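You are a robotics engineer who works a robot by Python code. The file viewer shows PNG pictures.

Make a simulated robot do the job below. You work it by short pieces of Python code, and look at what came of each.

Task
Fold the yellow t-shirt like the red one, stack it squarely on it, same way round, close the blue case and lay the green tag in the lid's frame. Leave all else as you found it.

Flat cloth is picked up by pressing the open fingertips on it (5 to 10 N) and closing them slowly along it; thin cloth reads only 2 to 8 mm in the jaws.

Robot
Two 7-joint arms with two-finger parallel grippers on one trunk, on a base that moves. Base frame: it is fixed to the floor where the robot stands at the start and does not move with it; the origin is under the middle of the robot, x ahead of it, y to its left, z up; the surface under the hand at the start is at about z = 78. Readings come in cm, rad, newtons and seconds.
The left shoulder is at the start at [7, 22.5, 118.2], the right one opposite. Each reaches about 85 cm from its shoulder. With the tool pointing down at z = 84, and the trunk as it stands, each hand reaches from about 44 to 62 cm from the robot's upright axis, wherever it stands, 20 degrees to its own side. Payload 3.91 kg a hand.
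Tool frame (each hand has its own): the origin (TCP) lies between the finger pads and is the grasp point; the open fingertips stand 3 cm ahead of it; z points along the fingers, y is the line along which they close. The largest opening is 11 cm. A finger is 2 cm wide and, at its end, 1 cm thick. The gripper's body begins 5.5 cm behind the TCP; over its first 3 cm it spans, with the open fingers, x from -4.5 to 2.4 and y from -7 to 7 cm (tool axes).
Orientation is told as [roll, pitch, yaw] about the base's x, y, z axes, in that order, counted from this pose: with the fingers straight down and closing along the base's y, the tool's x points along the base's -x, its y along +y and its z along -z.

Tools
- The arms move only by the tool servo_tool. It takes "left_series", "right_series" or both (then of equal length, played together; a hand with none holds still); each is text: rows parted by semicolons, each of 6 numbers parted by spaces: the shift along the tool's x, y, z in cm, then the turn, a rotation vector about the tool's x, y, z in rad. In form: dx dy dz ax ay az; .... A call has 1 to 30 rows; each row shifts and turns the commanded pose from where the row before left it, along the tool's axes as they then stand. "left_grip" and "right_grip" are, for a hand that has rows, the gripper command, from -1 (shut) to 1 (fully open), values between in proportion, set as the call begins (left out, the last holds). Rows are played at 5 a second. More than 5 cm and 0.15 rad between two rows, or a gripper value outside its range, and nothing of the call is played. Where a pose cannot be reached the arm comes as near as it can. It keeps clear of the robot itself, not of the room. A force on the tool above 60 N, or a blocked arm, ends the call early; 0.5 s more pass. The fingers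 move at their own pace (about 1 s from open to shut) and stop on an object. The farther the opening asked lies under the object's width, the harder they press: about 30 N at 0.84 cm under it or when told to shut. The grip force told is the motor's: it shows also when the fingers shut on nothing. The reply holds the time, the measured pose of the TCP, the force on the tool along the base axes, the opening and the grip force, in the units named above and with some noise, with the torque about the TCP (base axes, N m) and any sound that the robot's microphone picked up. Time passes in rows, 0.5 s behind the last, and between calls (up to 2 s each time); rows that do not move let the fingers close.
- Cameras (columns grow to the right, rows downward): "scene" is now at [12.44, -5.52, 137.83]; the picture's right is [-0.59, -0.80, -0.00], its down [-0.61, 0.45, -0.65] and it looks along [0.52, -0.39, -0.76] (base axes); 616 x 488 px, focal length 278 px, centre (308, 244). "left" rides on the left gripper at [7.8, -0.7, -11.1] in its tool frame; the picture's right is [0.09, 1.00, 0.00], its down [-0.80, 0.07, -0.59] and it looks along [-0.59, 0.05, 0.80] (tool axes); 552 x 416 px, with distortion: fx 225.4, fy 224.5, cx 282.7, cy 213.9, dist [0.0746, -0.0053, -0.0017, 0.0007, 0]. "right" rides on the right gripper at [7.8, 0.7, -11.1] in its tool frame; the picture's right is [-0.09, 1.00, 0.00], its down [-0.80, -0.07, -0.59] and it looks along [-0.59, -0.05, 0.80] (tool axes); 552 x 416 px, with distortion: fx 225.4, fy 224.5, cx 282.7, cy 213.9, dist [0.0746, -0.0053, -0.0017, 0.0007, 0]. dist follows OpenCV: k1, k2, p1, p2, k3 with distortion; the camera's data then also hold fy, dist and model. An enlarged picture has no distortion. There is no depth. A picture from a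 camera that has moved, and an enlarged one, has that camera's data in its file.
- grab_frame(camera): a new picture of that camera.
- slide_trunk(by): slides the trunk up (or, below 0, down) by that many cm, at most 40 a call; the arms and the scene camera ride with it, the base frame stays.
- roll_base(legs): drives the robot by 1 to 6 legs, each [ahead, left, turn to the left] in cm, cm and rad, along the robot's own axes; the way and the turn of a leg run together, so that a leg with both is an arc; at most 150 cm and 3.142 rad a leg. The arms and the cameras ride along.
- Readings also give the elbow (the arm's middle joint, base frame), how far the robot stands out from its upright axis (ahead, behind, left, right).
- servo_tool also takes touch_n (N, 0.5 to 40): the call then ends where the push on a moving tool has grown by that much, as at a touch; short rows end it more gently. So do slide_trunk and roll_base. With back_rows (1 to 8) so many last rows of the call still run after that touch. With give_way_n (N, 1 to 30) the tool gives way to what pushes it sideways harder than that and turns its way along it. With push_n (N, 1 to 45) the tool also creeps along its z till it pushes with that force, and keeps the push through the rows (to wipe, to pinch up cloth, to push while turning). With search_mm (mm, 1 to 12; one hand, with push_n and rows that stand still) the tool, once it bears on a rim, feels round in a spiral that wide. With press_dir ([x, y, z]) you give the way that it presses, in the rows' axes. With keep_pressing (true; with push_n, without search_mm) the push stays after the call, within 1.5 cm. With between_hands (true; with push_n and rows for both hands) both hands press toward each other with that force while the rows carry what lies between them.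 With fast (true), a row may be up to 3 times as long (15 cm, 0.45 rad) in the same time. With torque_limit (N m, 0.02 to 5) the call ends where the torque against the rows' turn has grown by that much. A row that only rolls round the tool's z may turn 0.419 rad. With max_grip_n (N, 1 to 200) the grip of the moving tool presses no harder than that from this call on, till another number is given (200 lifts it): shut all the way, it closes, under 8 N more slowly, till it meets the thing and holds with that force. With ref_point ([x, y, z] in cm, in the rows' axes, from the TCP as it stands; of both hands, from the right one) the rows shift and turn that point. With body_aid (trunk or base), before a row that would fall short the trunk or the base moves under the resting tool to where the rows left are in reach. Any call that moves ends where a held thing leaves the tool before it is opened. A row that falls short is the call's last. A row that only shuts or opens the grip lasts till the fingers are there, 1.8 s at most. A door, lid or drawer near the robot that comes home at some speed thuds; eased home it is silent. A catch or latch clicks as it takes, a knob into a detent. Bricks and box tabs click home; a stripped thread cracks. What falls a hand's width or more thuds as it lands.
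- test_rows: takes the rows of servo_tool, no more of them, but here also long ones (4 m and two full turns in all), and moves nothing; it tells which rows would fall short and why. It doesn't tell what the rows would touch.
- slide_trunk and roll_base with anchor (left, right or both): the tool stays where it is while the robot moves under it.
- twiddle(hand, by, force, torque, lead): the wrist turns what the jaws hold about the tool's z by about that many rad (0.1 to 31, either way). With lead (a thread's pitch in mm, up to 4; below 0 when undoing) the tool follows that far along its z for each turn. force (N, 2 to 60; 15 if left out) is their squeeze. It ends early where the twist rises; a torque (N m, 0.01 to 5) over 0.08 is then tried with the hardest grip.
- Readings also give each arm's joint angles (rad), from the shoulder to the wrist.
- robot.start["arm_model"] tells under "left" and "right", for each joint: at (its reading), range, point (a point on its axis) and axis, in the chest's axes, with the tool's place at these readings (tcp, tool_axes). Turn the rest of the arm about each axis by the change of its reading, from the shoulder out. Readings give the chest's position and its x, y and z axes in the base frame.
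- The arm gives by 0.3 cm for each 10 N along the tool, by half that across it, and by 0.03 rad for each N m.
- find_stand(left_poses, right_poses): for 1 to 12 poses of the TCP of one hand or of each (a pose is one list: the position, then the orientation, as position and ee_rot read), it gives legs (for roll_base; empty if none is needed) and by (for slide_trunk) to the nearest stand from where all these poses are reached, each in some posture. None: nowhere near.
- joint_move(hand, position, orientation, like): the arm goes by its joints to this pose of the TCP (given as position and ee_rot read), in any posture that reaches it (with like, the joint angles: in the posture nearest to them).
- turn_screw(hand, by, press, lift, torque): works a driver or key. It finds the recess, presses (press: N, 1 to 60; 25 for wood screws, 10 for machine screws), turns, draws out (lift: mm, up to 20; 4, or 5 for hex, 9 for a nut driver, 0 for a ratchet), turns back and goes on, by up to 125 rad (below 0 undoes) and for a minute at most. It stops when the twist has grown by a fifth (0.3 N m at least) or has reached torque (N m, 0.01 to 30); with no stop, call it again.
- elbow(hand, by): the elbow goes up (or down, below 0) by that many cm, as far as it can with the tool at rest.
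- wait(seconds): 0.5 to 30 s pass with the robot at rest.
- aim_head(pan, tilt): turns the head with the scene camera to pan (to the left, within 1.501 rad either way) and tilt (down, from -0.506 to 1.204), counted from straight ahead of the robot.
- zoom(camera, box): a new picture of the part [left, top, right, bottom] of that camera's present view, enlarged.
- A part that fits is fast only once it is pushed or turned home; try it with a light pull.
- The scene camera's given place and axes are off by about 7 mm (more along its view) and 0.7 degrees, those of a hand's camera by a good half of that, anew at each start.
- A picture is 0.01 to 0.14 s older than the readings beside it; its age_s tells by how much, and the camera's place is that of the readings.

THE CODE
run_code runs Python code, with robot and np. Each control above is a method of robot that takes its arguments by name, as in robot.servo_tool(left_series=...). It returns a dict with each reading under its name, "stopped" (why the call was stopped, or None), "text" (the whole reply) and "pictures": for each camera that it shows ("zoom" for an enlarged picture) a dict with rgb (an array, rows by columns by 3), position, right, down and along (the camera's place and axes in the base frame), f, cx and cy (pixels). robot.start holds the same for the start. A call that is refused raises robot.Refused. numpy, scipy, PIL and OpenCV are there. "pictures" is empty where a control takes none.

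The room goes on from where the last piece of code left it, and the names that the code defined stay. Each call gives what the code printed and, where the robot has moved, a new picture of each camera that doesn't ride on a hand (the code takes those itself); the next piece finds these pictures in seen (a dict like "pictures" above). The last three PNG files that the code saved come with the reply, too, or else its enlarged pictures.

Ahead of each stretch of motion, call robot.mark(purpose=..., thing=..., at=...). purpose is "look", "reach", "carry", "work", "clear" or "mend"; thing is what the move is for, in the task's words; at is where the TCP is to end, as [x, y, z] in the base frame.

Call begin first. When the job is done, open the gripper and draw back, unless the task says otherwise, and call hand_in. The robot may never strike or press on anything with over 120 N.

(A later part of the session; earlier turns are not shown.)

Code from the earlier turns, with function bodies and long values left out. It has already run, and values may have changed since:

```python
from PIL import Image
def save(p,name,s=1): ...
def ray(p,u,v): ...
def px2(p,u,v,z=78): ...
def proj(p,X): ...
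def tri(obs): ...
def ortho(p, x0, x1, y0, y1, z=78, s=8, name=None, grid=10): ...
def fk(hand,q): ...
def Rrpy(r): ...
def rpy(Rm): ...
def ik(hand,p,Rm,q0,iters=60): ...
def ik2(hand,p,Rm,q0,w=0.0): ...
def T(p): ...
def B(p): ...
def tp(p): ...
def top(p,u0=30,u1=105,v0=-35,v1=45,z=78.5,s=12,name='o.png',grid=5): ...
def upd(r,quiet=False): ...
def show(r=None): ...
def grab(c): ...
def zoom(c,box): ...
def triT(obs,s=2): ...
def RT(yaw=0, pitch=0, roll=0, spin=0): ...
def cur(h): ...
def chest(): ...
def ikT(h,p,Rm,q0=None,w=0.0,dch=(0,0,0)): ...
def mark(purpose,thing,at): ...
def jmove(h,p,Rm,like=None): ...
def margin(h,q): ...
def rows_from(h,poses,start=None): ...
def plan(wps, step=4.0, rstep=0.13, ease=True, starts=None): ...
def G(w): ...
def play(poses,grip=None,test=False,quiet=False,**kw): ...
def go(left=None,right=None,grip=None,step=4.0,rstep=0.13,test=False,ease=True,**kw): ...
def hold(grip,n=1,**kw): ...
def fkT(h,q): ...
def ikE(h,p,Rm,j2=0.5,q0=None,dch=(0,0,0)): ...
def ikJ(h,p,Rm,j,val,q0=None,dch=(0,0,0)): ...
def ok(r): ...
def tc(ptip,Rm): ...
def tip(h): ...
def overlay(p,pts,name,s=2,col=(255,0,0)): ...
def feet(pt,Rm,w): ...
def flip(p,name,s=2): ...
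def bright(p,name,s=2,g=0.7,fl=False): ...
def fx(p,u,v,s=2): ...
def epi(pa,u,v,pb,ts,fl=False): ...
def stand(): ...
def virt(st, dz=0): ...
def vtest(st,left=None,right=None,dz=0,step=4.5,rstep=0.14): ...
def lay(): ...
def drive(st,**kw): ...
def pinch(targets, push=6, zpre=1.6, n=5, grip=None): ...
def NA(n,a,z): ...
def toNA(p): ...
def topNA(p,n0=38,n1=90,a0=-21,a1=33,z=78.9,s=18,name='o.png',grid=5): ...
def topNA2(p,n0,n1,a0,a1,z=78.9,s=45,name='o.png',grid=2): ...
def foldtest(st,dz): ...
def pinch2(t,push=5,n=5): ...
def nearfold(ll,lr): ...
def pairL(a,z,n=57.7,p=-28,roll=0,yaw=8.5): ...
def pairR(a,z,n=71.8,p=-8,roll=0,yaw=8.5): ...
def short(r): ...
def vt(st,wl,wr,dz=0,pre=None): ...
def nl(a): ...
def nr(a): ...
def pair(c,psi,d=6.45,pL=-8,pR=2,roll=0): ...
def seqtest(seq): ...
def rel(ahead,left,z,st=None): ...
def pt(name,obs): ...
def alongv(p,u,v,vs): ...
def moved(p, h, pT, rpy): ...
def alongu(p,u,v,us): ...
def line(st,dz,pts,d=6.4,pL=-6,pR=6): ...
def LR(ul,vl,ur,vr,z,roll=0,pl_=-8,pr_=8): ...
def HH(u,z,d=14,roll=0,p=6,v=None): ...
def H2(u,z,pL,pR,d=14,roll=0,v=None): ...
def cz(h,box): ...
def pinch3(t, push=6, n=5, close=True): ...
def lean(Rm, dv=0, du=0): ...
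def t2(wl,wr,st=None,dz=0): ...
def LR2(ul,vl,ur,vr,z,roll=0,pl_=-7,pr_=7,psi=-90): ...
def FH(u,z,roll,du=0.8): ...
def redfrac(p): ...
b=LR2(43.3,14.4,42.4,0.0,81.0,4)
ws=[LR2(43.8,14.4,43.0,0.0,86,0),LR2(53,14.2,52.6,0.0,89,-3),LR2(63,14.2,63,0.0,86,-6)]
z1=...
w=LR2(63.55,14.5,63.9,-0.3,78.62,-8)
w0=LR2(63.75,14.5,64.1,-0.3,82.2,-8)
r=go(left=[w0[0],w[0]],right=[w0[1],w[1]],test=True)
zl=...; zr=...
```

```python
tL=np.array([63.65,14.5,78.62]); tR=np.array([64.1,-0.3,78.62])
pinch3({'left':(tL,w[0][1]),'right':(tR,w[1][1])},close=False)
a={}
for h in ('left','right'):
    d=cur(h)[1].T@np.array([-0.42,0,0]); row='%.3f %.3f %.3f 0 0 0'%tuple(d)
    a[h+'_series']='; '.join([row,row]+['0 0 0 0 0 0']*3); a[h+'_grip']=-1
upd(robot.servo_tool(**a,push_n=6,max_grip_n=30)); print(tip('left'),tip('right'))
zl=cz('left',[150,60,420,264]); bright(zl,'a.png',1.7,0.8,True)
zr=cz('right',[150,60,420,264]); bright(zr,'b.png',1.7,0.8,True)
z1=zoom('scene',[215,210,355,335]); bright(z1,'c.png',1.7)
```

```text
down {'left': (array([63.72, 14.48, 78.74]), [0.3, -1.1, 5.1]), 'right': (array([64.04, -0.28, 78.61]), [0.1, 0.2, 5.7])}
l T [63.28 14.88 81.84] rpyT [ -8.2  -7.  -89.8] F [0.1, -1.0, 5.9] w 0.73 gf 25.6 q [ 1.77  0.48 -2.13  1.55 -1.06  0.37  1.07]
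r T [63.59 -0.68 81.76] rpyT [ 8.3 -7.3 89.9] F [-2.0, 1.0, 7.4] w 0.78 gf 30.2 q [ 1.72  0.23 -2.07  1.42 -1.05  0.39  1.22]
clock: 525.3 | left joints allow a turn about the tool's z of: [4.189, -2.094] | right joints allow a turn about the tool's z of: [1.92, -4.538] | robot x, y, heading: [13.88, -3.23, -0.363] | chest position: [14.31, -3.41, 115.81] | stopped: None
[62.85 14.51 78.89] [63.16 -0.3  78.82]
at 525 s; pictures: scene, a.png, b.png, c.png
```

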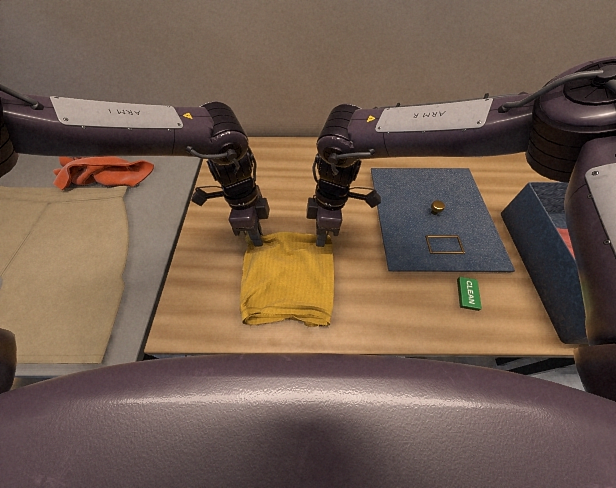

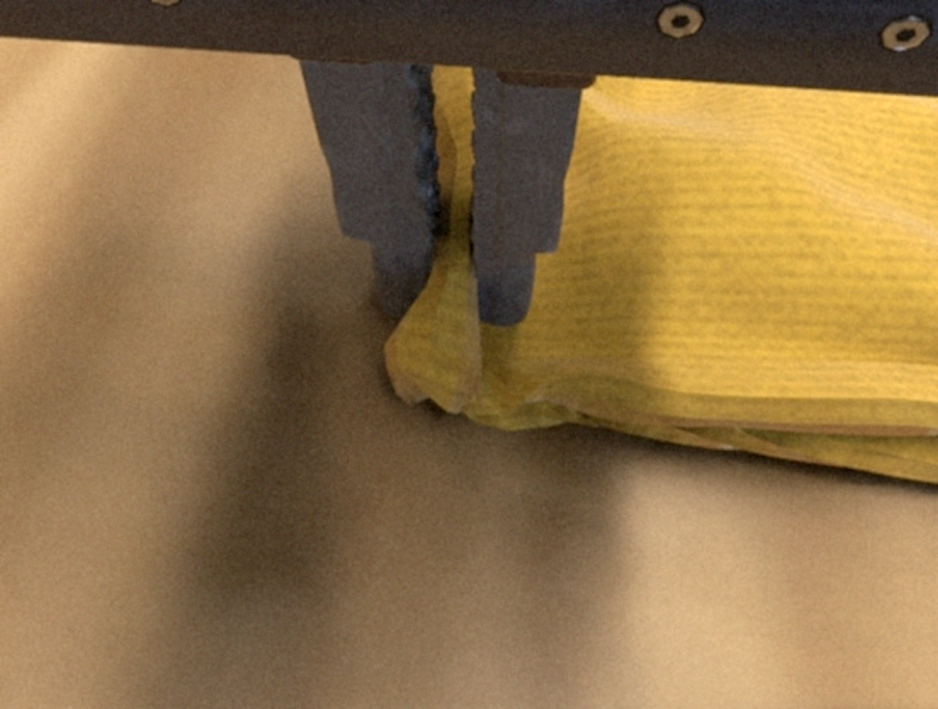

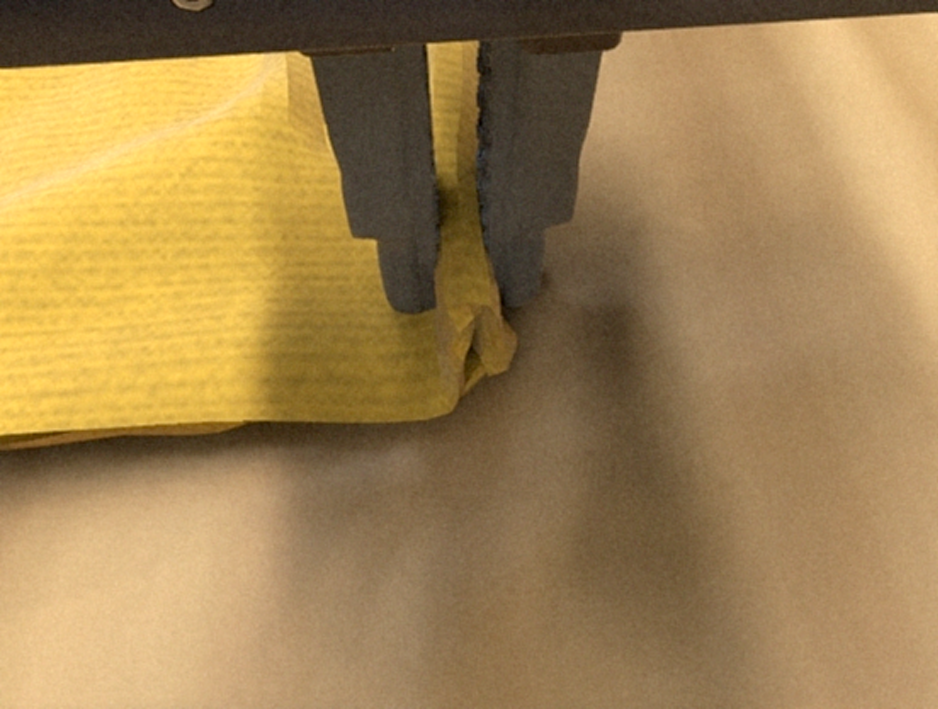

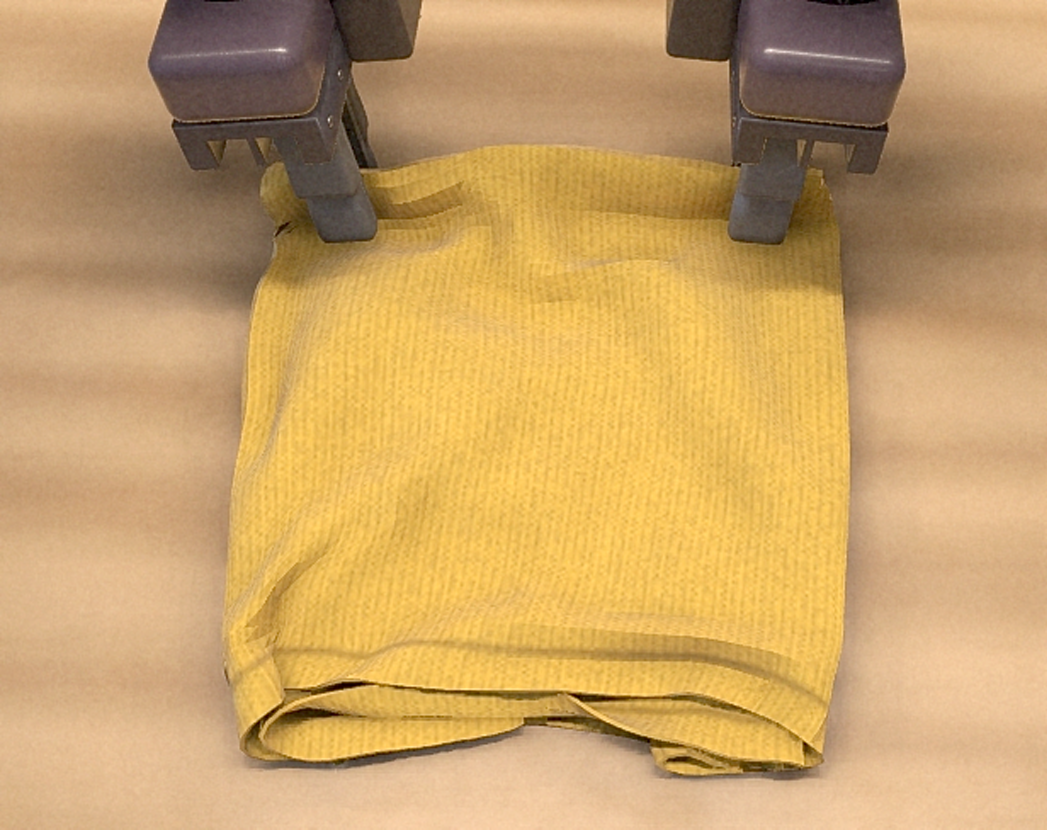

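```python
def PK(u,v,z,roll=0,p=7,d=7.4,psi=-90): return pair([u,v,z],psi,d,-p,p,roll)
ws=[PK(62.5,7.1,82.5,-7),PK(59.5,7.1,89.5,-4),PK(55,7.1,96.5,-2),PK(52.5,7.1,103,0)]
r=go(left=[w[0] for w in ws],right=[w[1] for w in ws],test=True,step=2.0)
sc=[10,-50,0]
seq=[(stand(),0,ws[-1]),(sc,13,PK(48.4,-45,116)),(sc,13,PK(58,-55,114)),(sc,13,PK(67,-62.7,110)),(sc,13,PK(67,-62.7,102)),(sc,13,PK(58,-62.7,93,4)),(sc,13,PK(48.5,-62.7,83,10)),(sc,13,PK(47,-62.7,95,0))]
r2=seqtest(seq); print(short(r2))
if ok(r) and ok(r2):
    mark('carry','yellow t-shirt',PK(48.5,-62.7,83)[0][0])
    go(left=[w[0] for w in ws],right=[w[1] for w in ws],step=2.0,quiet=True)
    upd(robot.slide_trunk(by=13))
    ps=grab('scene'); bright(ps,'a.png',2)
    pl=grab('left'); pr=grab('right')
    Image.fromarray(np.hstack([pl['rgb'][::-1,::-1],pr['rgb'][::-1,::-1]])).resize((1656,624),Image.LANCZOS).save('c.png')
```

```text
15 rows: every row is in reach
every row is in reach
l T [ 52.44  14.92 118.63] rpyT [  0.1  -7.  -90. ] F [-0.6, -1.8, 0.7] w 0.73 gf 24.6 q [ 2.46  0.74 -2.    2.17 -1.24  0.66  1.43]
r T [ 52.45  -0.62 118.63] rpyT [-0.2 -6.8 90.1] F [-0.8, 1.2, 0.6] w 0.73 gf 29.8 q [ 2.29  0.46 -1.79  2.03 -1.23  0.61  1.65]
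clock: 531.9 | robot x, y, heading: [13.88, -3.23, -0.363] | chest position: [14.39, -3.42, 128.85] | stopped: None
at 533 s; pictures: scene, a.png, c.png
```

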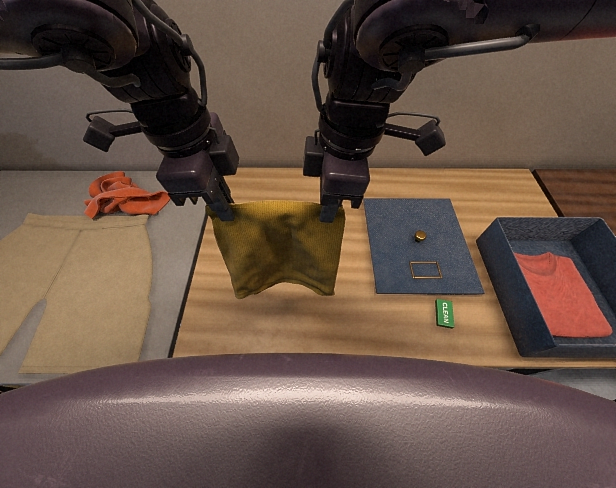

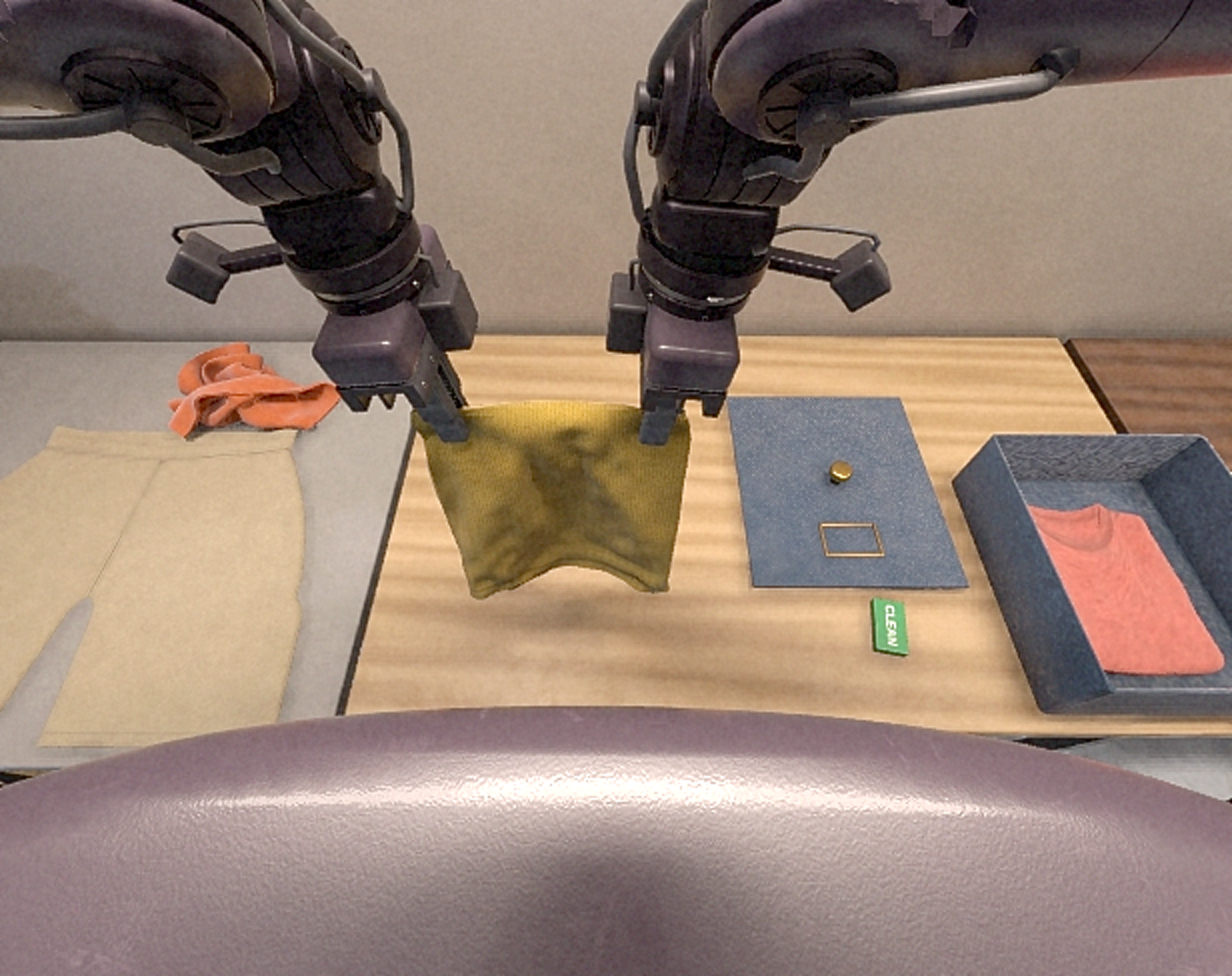

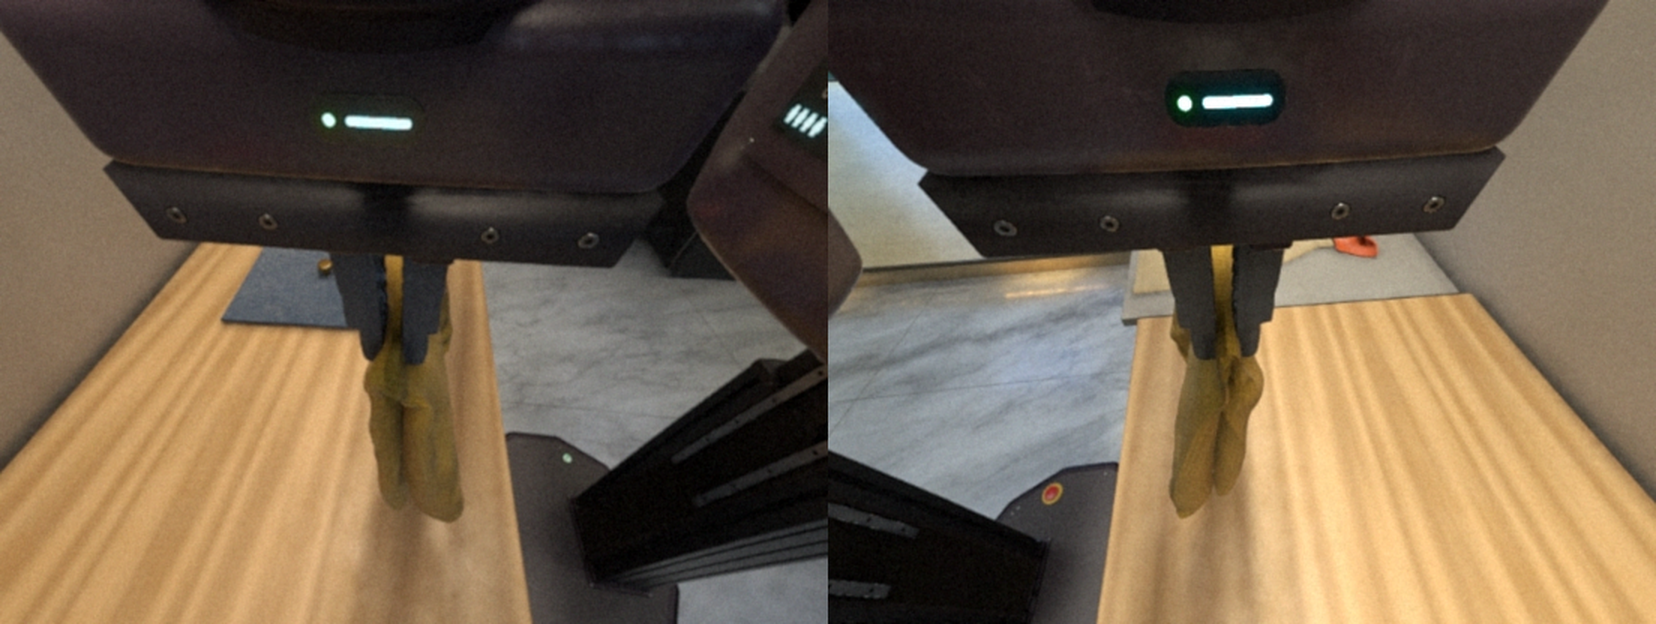

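```python
drive([10,-50,0])
ps=grab('scene'); bright(ps,'a.png',2)
zc=zoom('scene',[290,190,470,370]); top(zc,38,78,-80,-46,80.0,24,'b.png',grid=2); RED=zc
pr=grab('right'); bright(pr,'c.png',1.8,0.9,True)
```

```text
l T [ 48.3  -37.57 118.71] rpyT [  0.1  -7.1 -90.7] F [-0.4, -2.4, 1.7] w 0.73 gf 25.3 q [ 2.46  0.74 -2.    2.16 -1.24  0.66  1.43]
r T [ 48.15 -53.06 118.7 ] rpyT [-0.2 -6.7 89.4] F [-0.4, 1.3, 0.8] w 0.73 gf 30.0 q [ 2.29  0.46 -1.79  2.03 -1.23  0.62  1.65]
clock: 536.0 | robot x, y, heading: [-8.99, -50.54, -0.373] | chest position: [-8.3, -50.36, 128.86] | stopped: None
stand [  9.81 -50.39  -0.27]
at 536 s; pictures: scene, a.png, b.png, c.png
```

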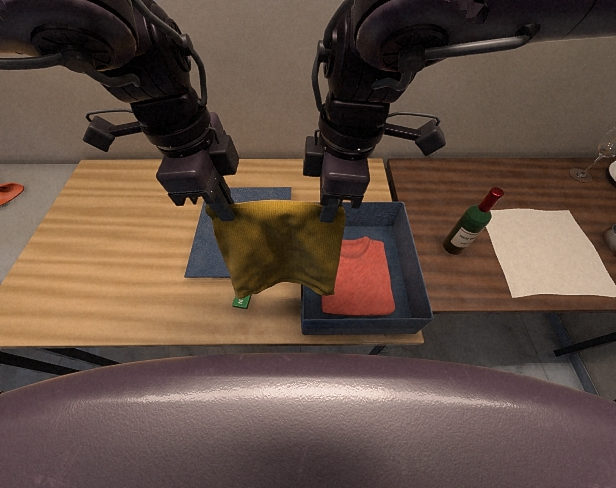

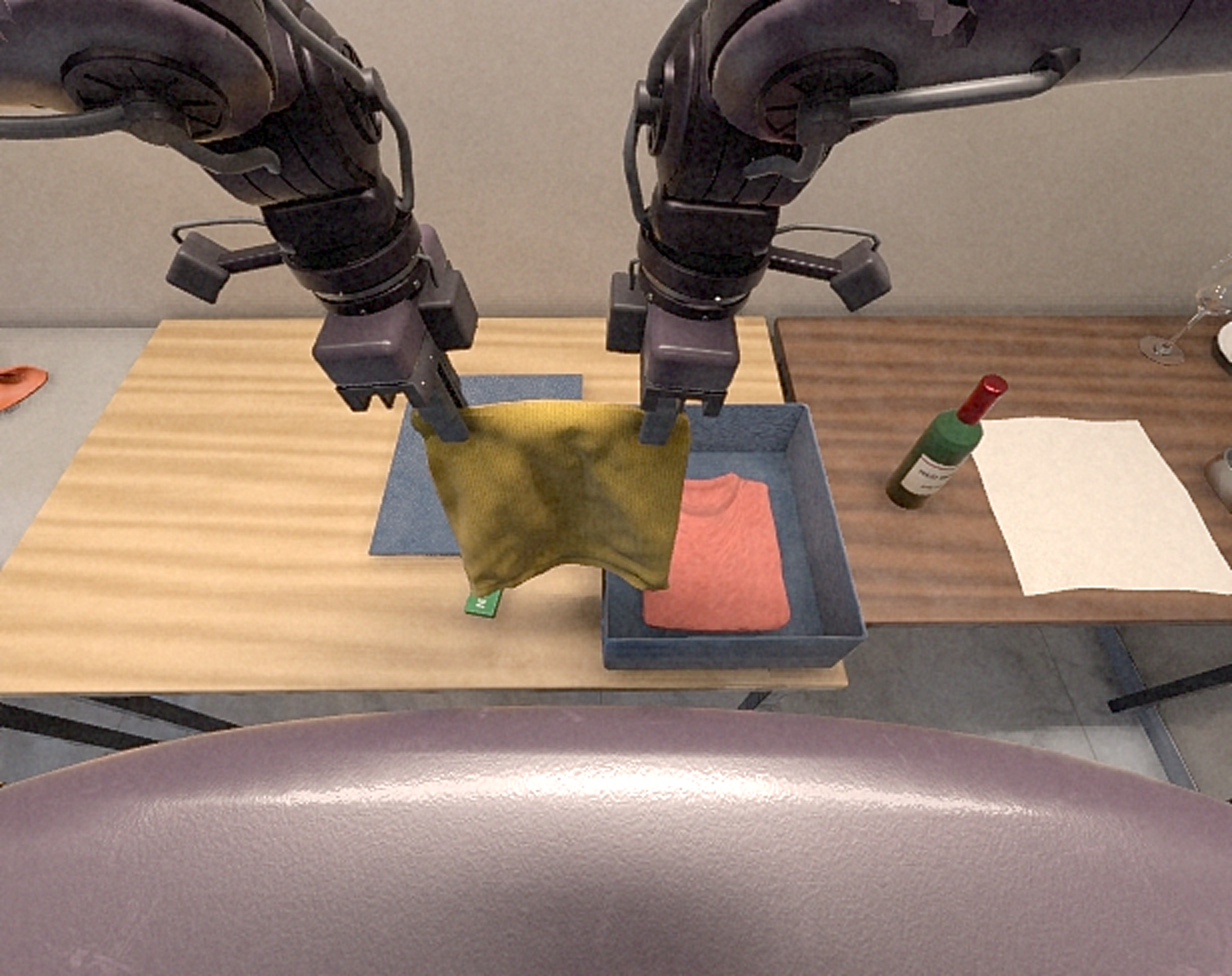

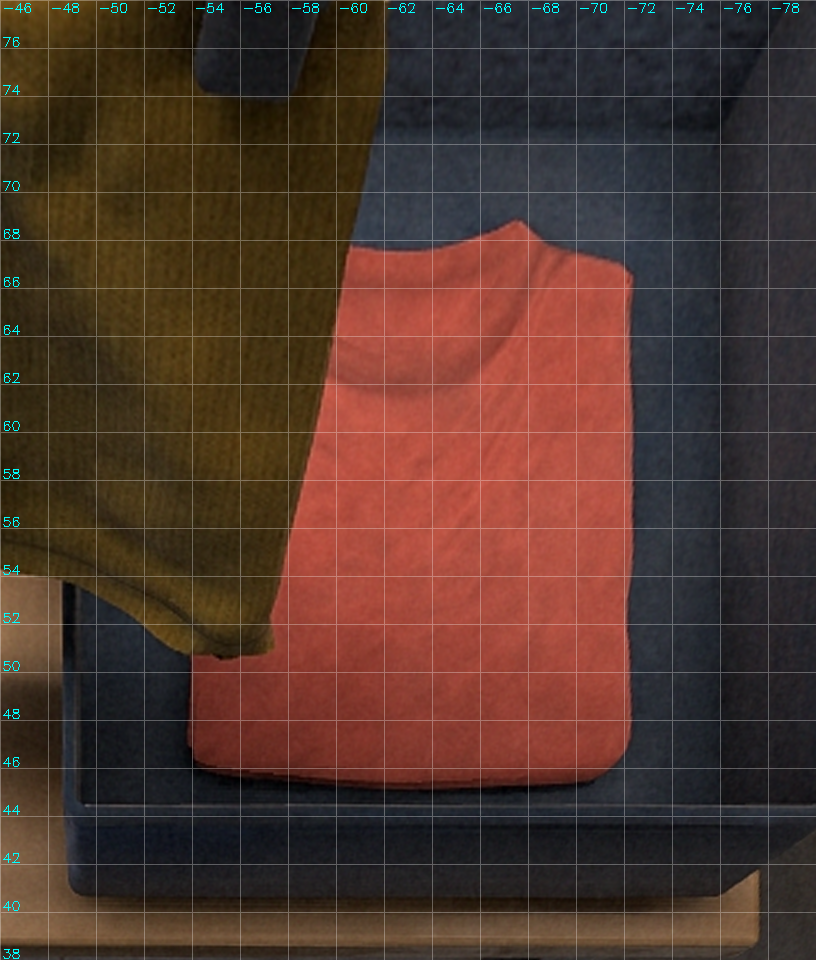

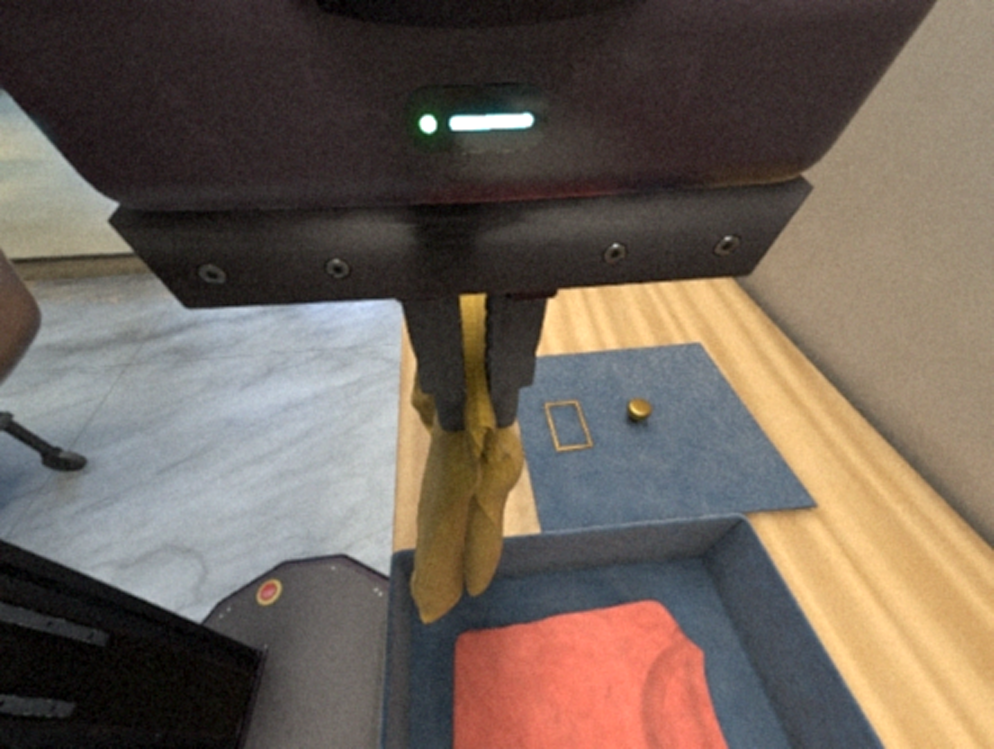

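```python
bt=px2(tp(ps),905/2,490/2,78.3); print('bottle base',bt, alongu(ps,993,385,[bt[0]]))
Vr=-63.1
ws=[PK(55,-52,115.6),PK(63,-60.5,115),PK(68,Vr,112.5),PK(68.6,Vr,107),PK(68.6,Vr,104.5)]
r=go(left=[w[0] for w in ws],right=[w[1] for w in ws],test=True,step=2.0)
if ok(r):
    go(left=[w[0] for w in ws],right=[w[1] for w in ws],step=2.0)
    ps=grab('scene'); z1=zoom('scene',[280,170,450,340]); bright(z1,'a.png',1.8)
    zl=cz('left',[130,10,440,244]); bright(zl,'b.png',1.8,0.8,True)
    zr=cz('right',[130,10,440,244]); bright(zr,'c.png',1.8,0.8,True)
```

```text
bottle base [ 66.65 -93.08  78.3 ] [(np.float64(66.64643947014335), [-93.3, 100.5])]
19 rows: every row is in reach
l T [ 68.64 -55.44 107.47] rpyT [ -0.2  -6.9 -90.1] F [0.7, -1.6, 0.8] w 0.73 gf 25.6 q [ 1.97 -0.13 -2.21  1.   -1.04  0.74  1.24]
r T [ 68.68 -70.96 107.52] rpyT [-0.2 -7.  90. ] F [-1.4, 0.7, 1.1] w 0.73 gf 29.5 q [ 2.03  0.51 -2.2   1.33 -1.17  0.56  0.82]
clock: 541.3 | left joints allow a turn about the tool's z of: [4.538, -2.094] | right joints allow a turn about the tool's z of: [2.269, -4.014] | robot x, y, heading: [-9.0, -50.56, -0.373] | chest position: [-8.24, -50.79, 128.87] | stopped: None
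at 542 s; pictures: scene, a.png, b.png, c.png
```

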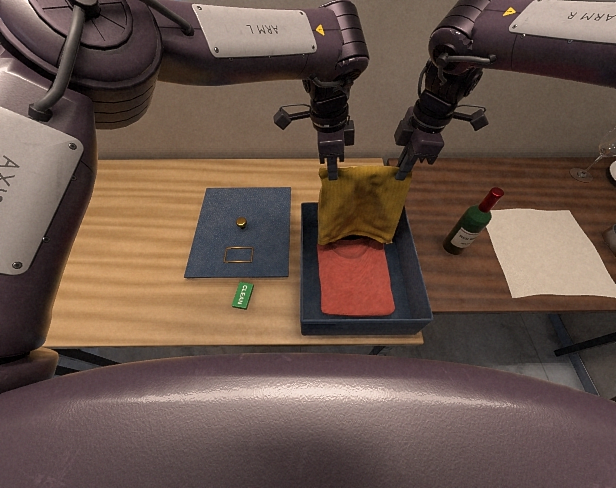

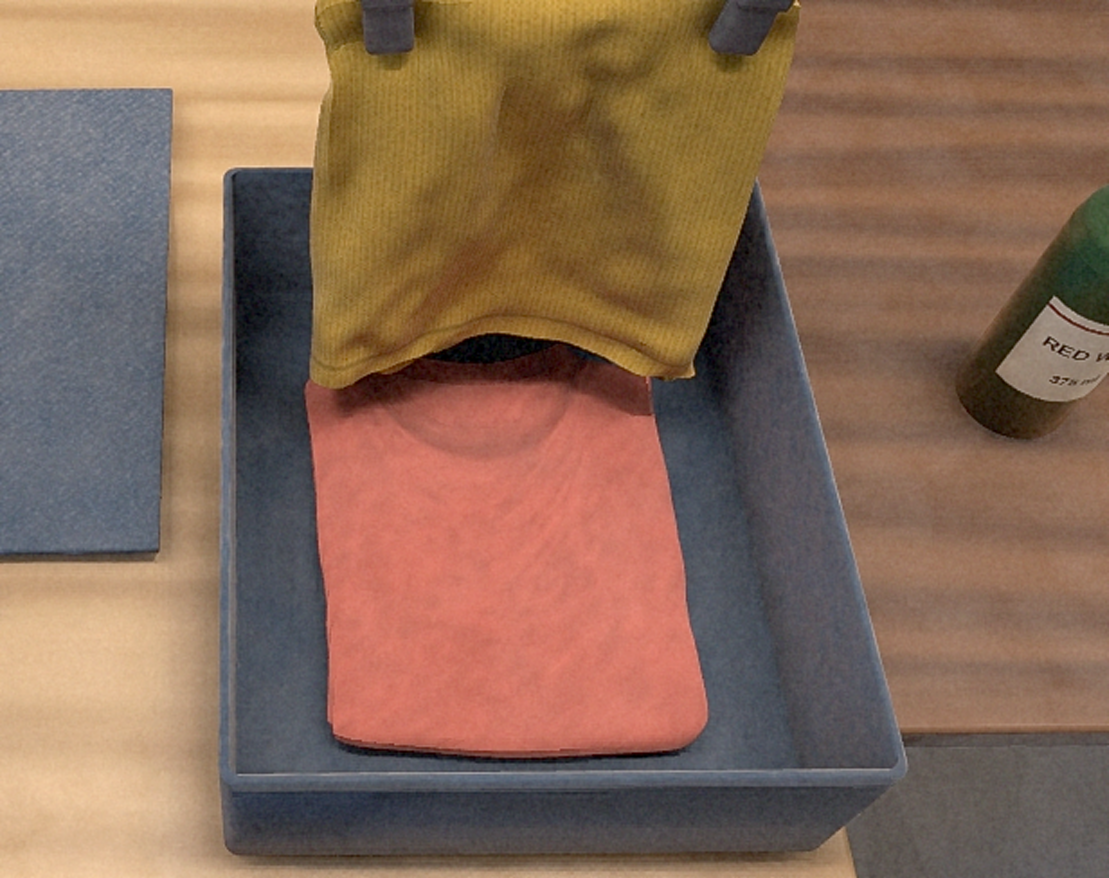

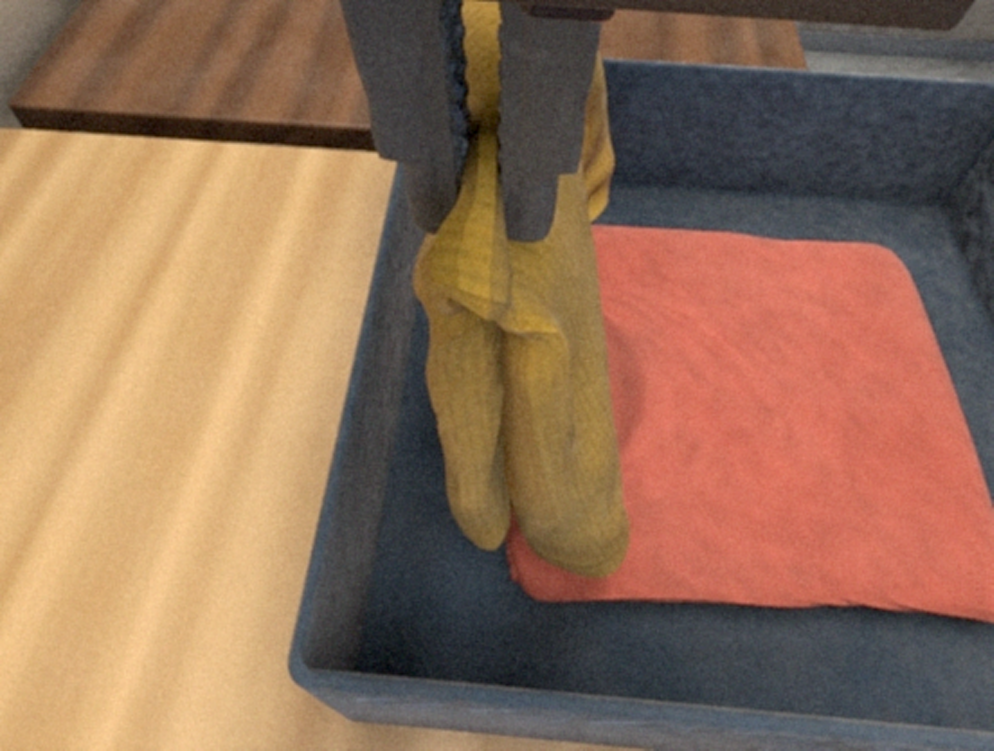

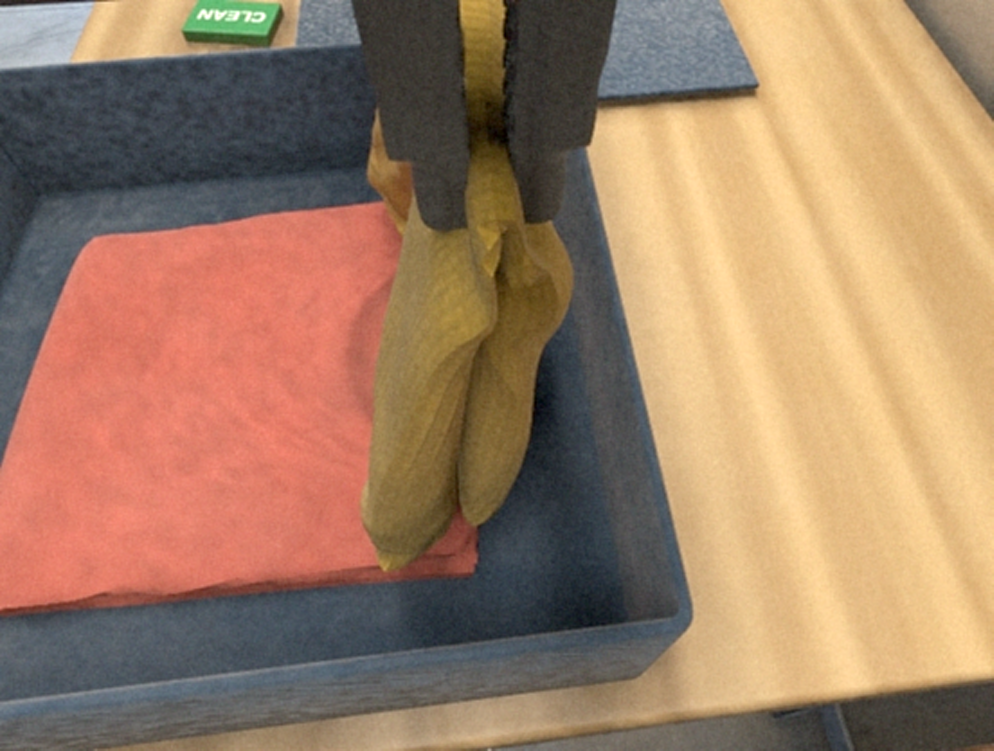

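```python
def uf(p,u,v,s=1.8):
    H,W=p['rgb'].shape[:2]; return ((W-1-u/s)*2,(H-1-v/s)*2)
k=2/1.8
pt('R hem',[(z1,693*k,378*k),(zr,*uf(zr,385,570))])
pt('L hem',[(z1,335*k,387*k),(zl,*uf(zl,612,572))])
pt('red R sh',[(z1,652*k,378*k),(zr,*uf(zr,475,572))])
print(alongu(z1,500*k,334*k,[68,69,70,71]))
top(zr,42,76,-78,-56,80.0,24,'a.png',grid=2); top(zl,42,76,-70,-48,80.0,24,'b.png',grid=2)
```

```text
R hem [ 64.14 -73.41  83.66] [0.09, 0.09]
L hem [ 63.43 -54.07  83.76] [0.6, 0.6]
red R sh [ 67.49 -72.85  78.56] [0.21, 0.21]
[(68, [-63.9, 82.1]), (69, [-64.2, 80.7]), (70, [-64.5, 79.2]), (71, [-64.8, 77.7])]
at 542 s; pictures: a.png, b.png
```

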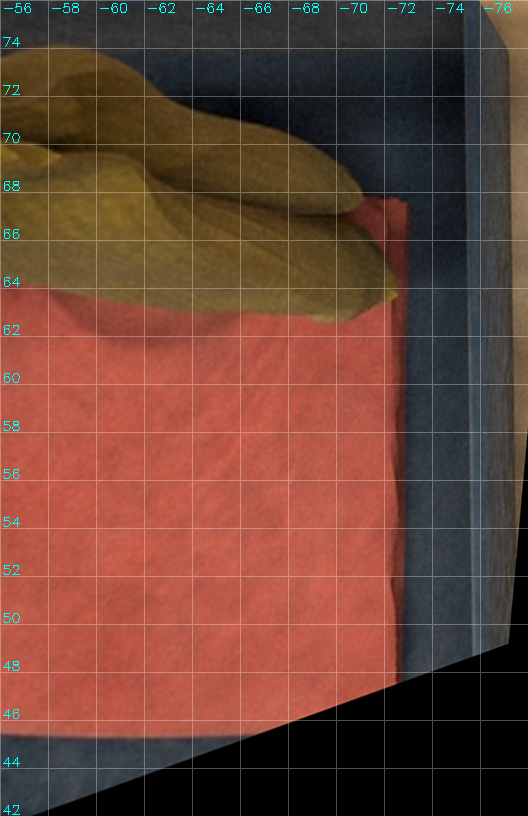

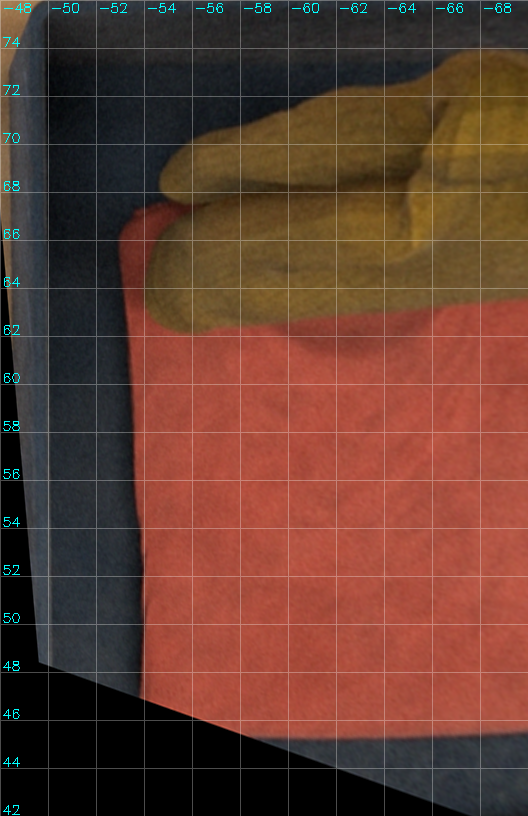

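```python
Vr=-62.8
ws=[PK(71,Vr,103.6,9),PK(72.2,Vr,102.2,15),PK(72.2,Vr,100.2,15)]
rest=[PK(68.5,Vr,100,14),PK(64.5,Vr,99.3,14),PK(60,Vr,96.6,14),PK(55,Vr,91.8,14),PK(51,Vr,86.8,10),PK(48,Vr,83,4)]
r=go(left=[w[0] for w in ws+rest],right=[w[1] for w in ws+rest],test=True,step=2.5)
if ok(r):
    go(left=[w[0] for w in ws],right=[w[1] for w in ws],step=1.0,rstep=0.06)
    z1=zoom('scene',[280,170,450,340]); bright(z1,'a.png',1.8)
    zl=cz('left',[130,10,440,244]); bright(zl,'b.png',1.8,0.8,True)
    zr=cz('right',[130,10,440,244]); bright(zr,'c.png',1.8,0.8,True)
```

```text
17 rows: every row is in reach
l T [ 71.43 -55.05 103.09] rpyT [ 15.3  -7.  -90.1] F [-0.7, -2.0, 0.6] w 0.7 gf 24.3 q [ 1.93 -0.05 -2.21  1.18 -0.87  0.34  1.37]
r T [ 71.36 -70.63 102.96] rpyT [-15.   -7.   90.1] F [-1.6, 2.4, 0.4] w 0.73 gf 30.2 q [ 1.94  0.61 -2.17  1.48 -0.95  0.21  0.92]
clock: 544.0 | left joints allow a turn about the tool's z of: [4.712, -2.094] | right joints allow a turn about the tool's z of: [2.269, -4.014] | robot x, y, heading: [-9.0, -50.56, -0.373] | chest position: [-8.25, -50.83, 128.78] | stopped: None
at 546 s; pictures: scene, a.png, b.png, c.png
```

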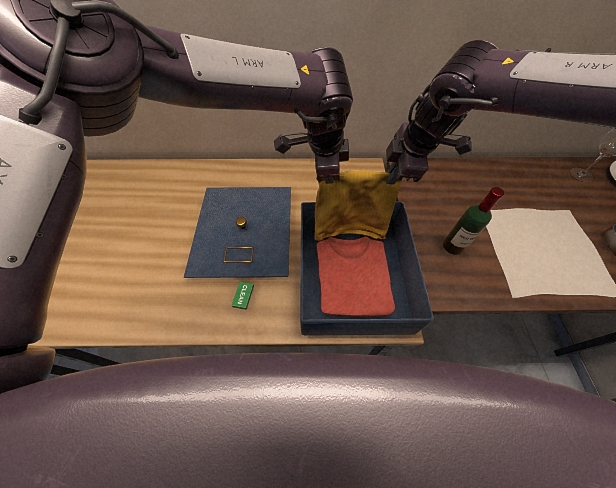

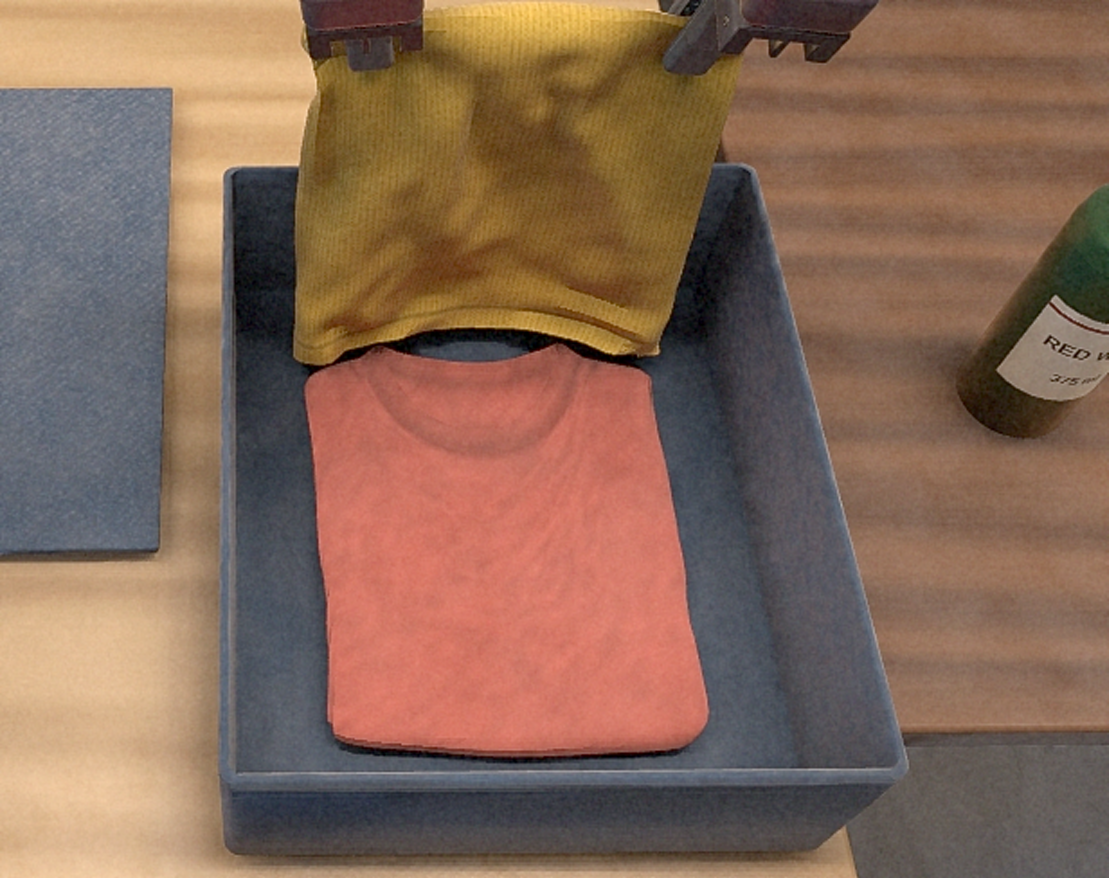

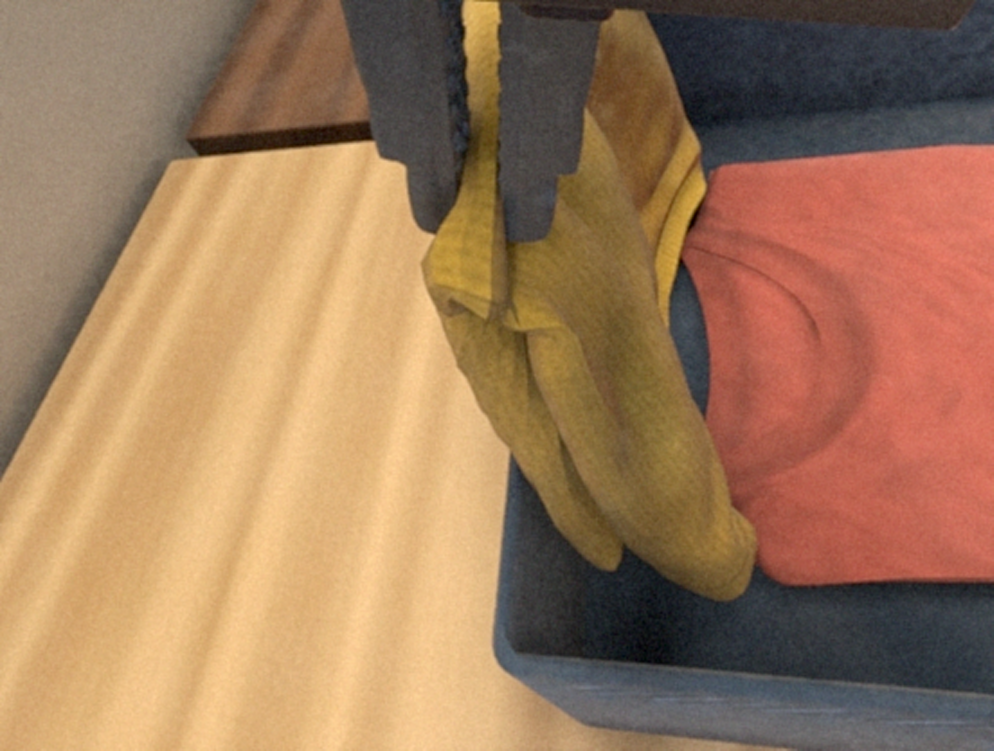

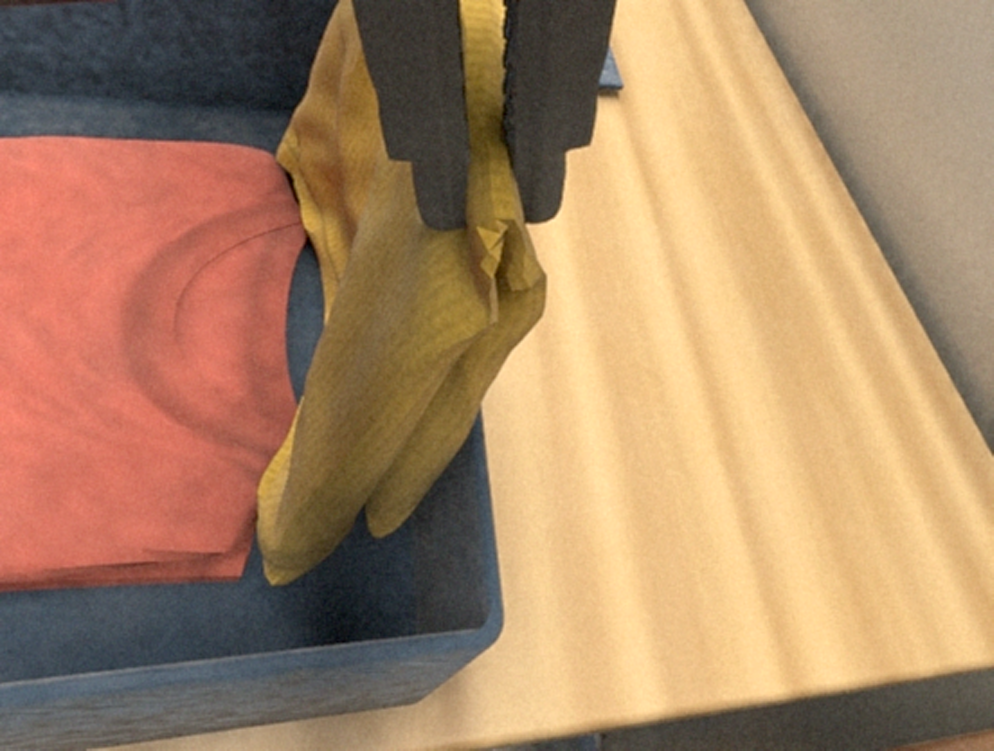

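```python
ws=[PK(71.5,Vr,99.8,15),PK(68.5,Vr,99.7,15),PK(64.5,Vr,99.0,15),PK(60,Vr,96.4,15),PK(55,Vr,91.8,15),PK(52.3,Vr,88.4,12)]
r=go(left=[w[0] for w in ws],right=[w[1] for w in ws],test=True,step=1.5)
if ok(r):
    go(left=[w[0] for w in ws],right=[w[1] for w in ws],step=1.5,rstep=0.06)
    z1=zoom('scene',[280,170,450,340]); bright(z1,'a.png',1.8)
    zl=cz('left',[60,0,520,346]); bright(zl,'b.png',1.8,0.8,True)
    zr=cz('right',[40,0,500,346]); bright(zr,'c.png',1.8,0.8,True)
```

```text
18 rows: every row is in reach
l T [ 51.67 -55.22  91.36] rpyT [ 12.1  -6.9 -89.9] F [0.3, -1.5, -0.6] w 0.73 gf 25.1 q [ 1.79  0.02 -2.19  1.78 -0.84 -0.14  1.74]
r T [ 51.64 -70.45  91.4 ] rpyT [-11.7  -7.1  89.8] F [0.6, 1.6, 0.3] w 0.73 gf 30.0 q [ 1.73  0.96 -2.19  2.09 -0.88 -0.28  1.02]
clock: 550.7 | left joints allow a turn about the tool's z of: [2.094, -1.571] | right joints allow a turn about the tool's z of: [2.094, -4.014] | robot x, y, heading: [-9.0, -50.56, -0.373] | chest position: [-8.41, -50.78, 128.81] | stopped: None
at 551 s; pictures: scene, a.png, b.png, c.png
```

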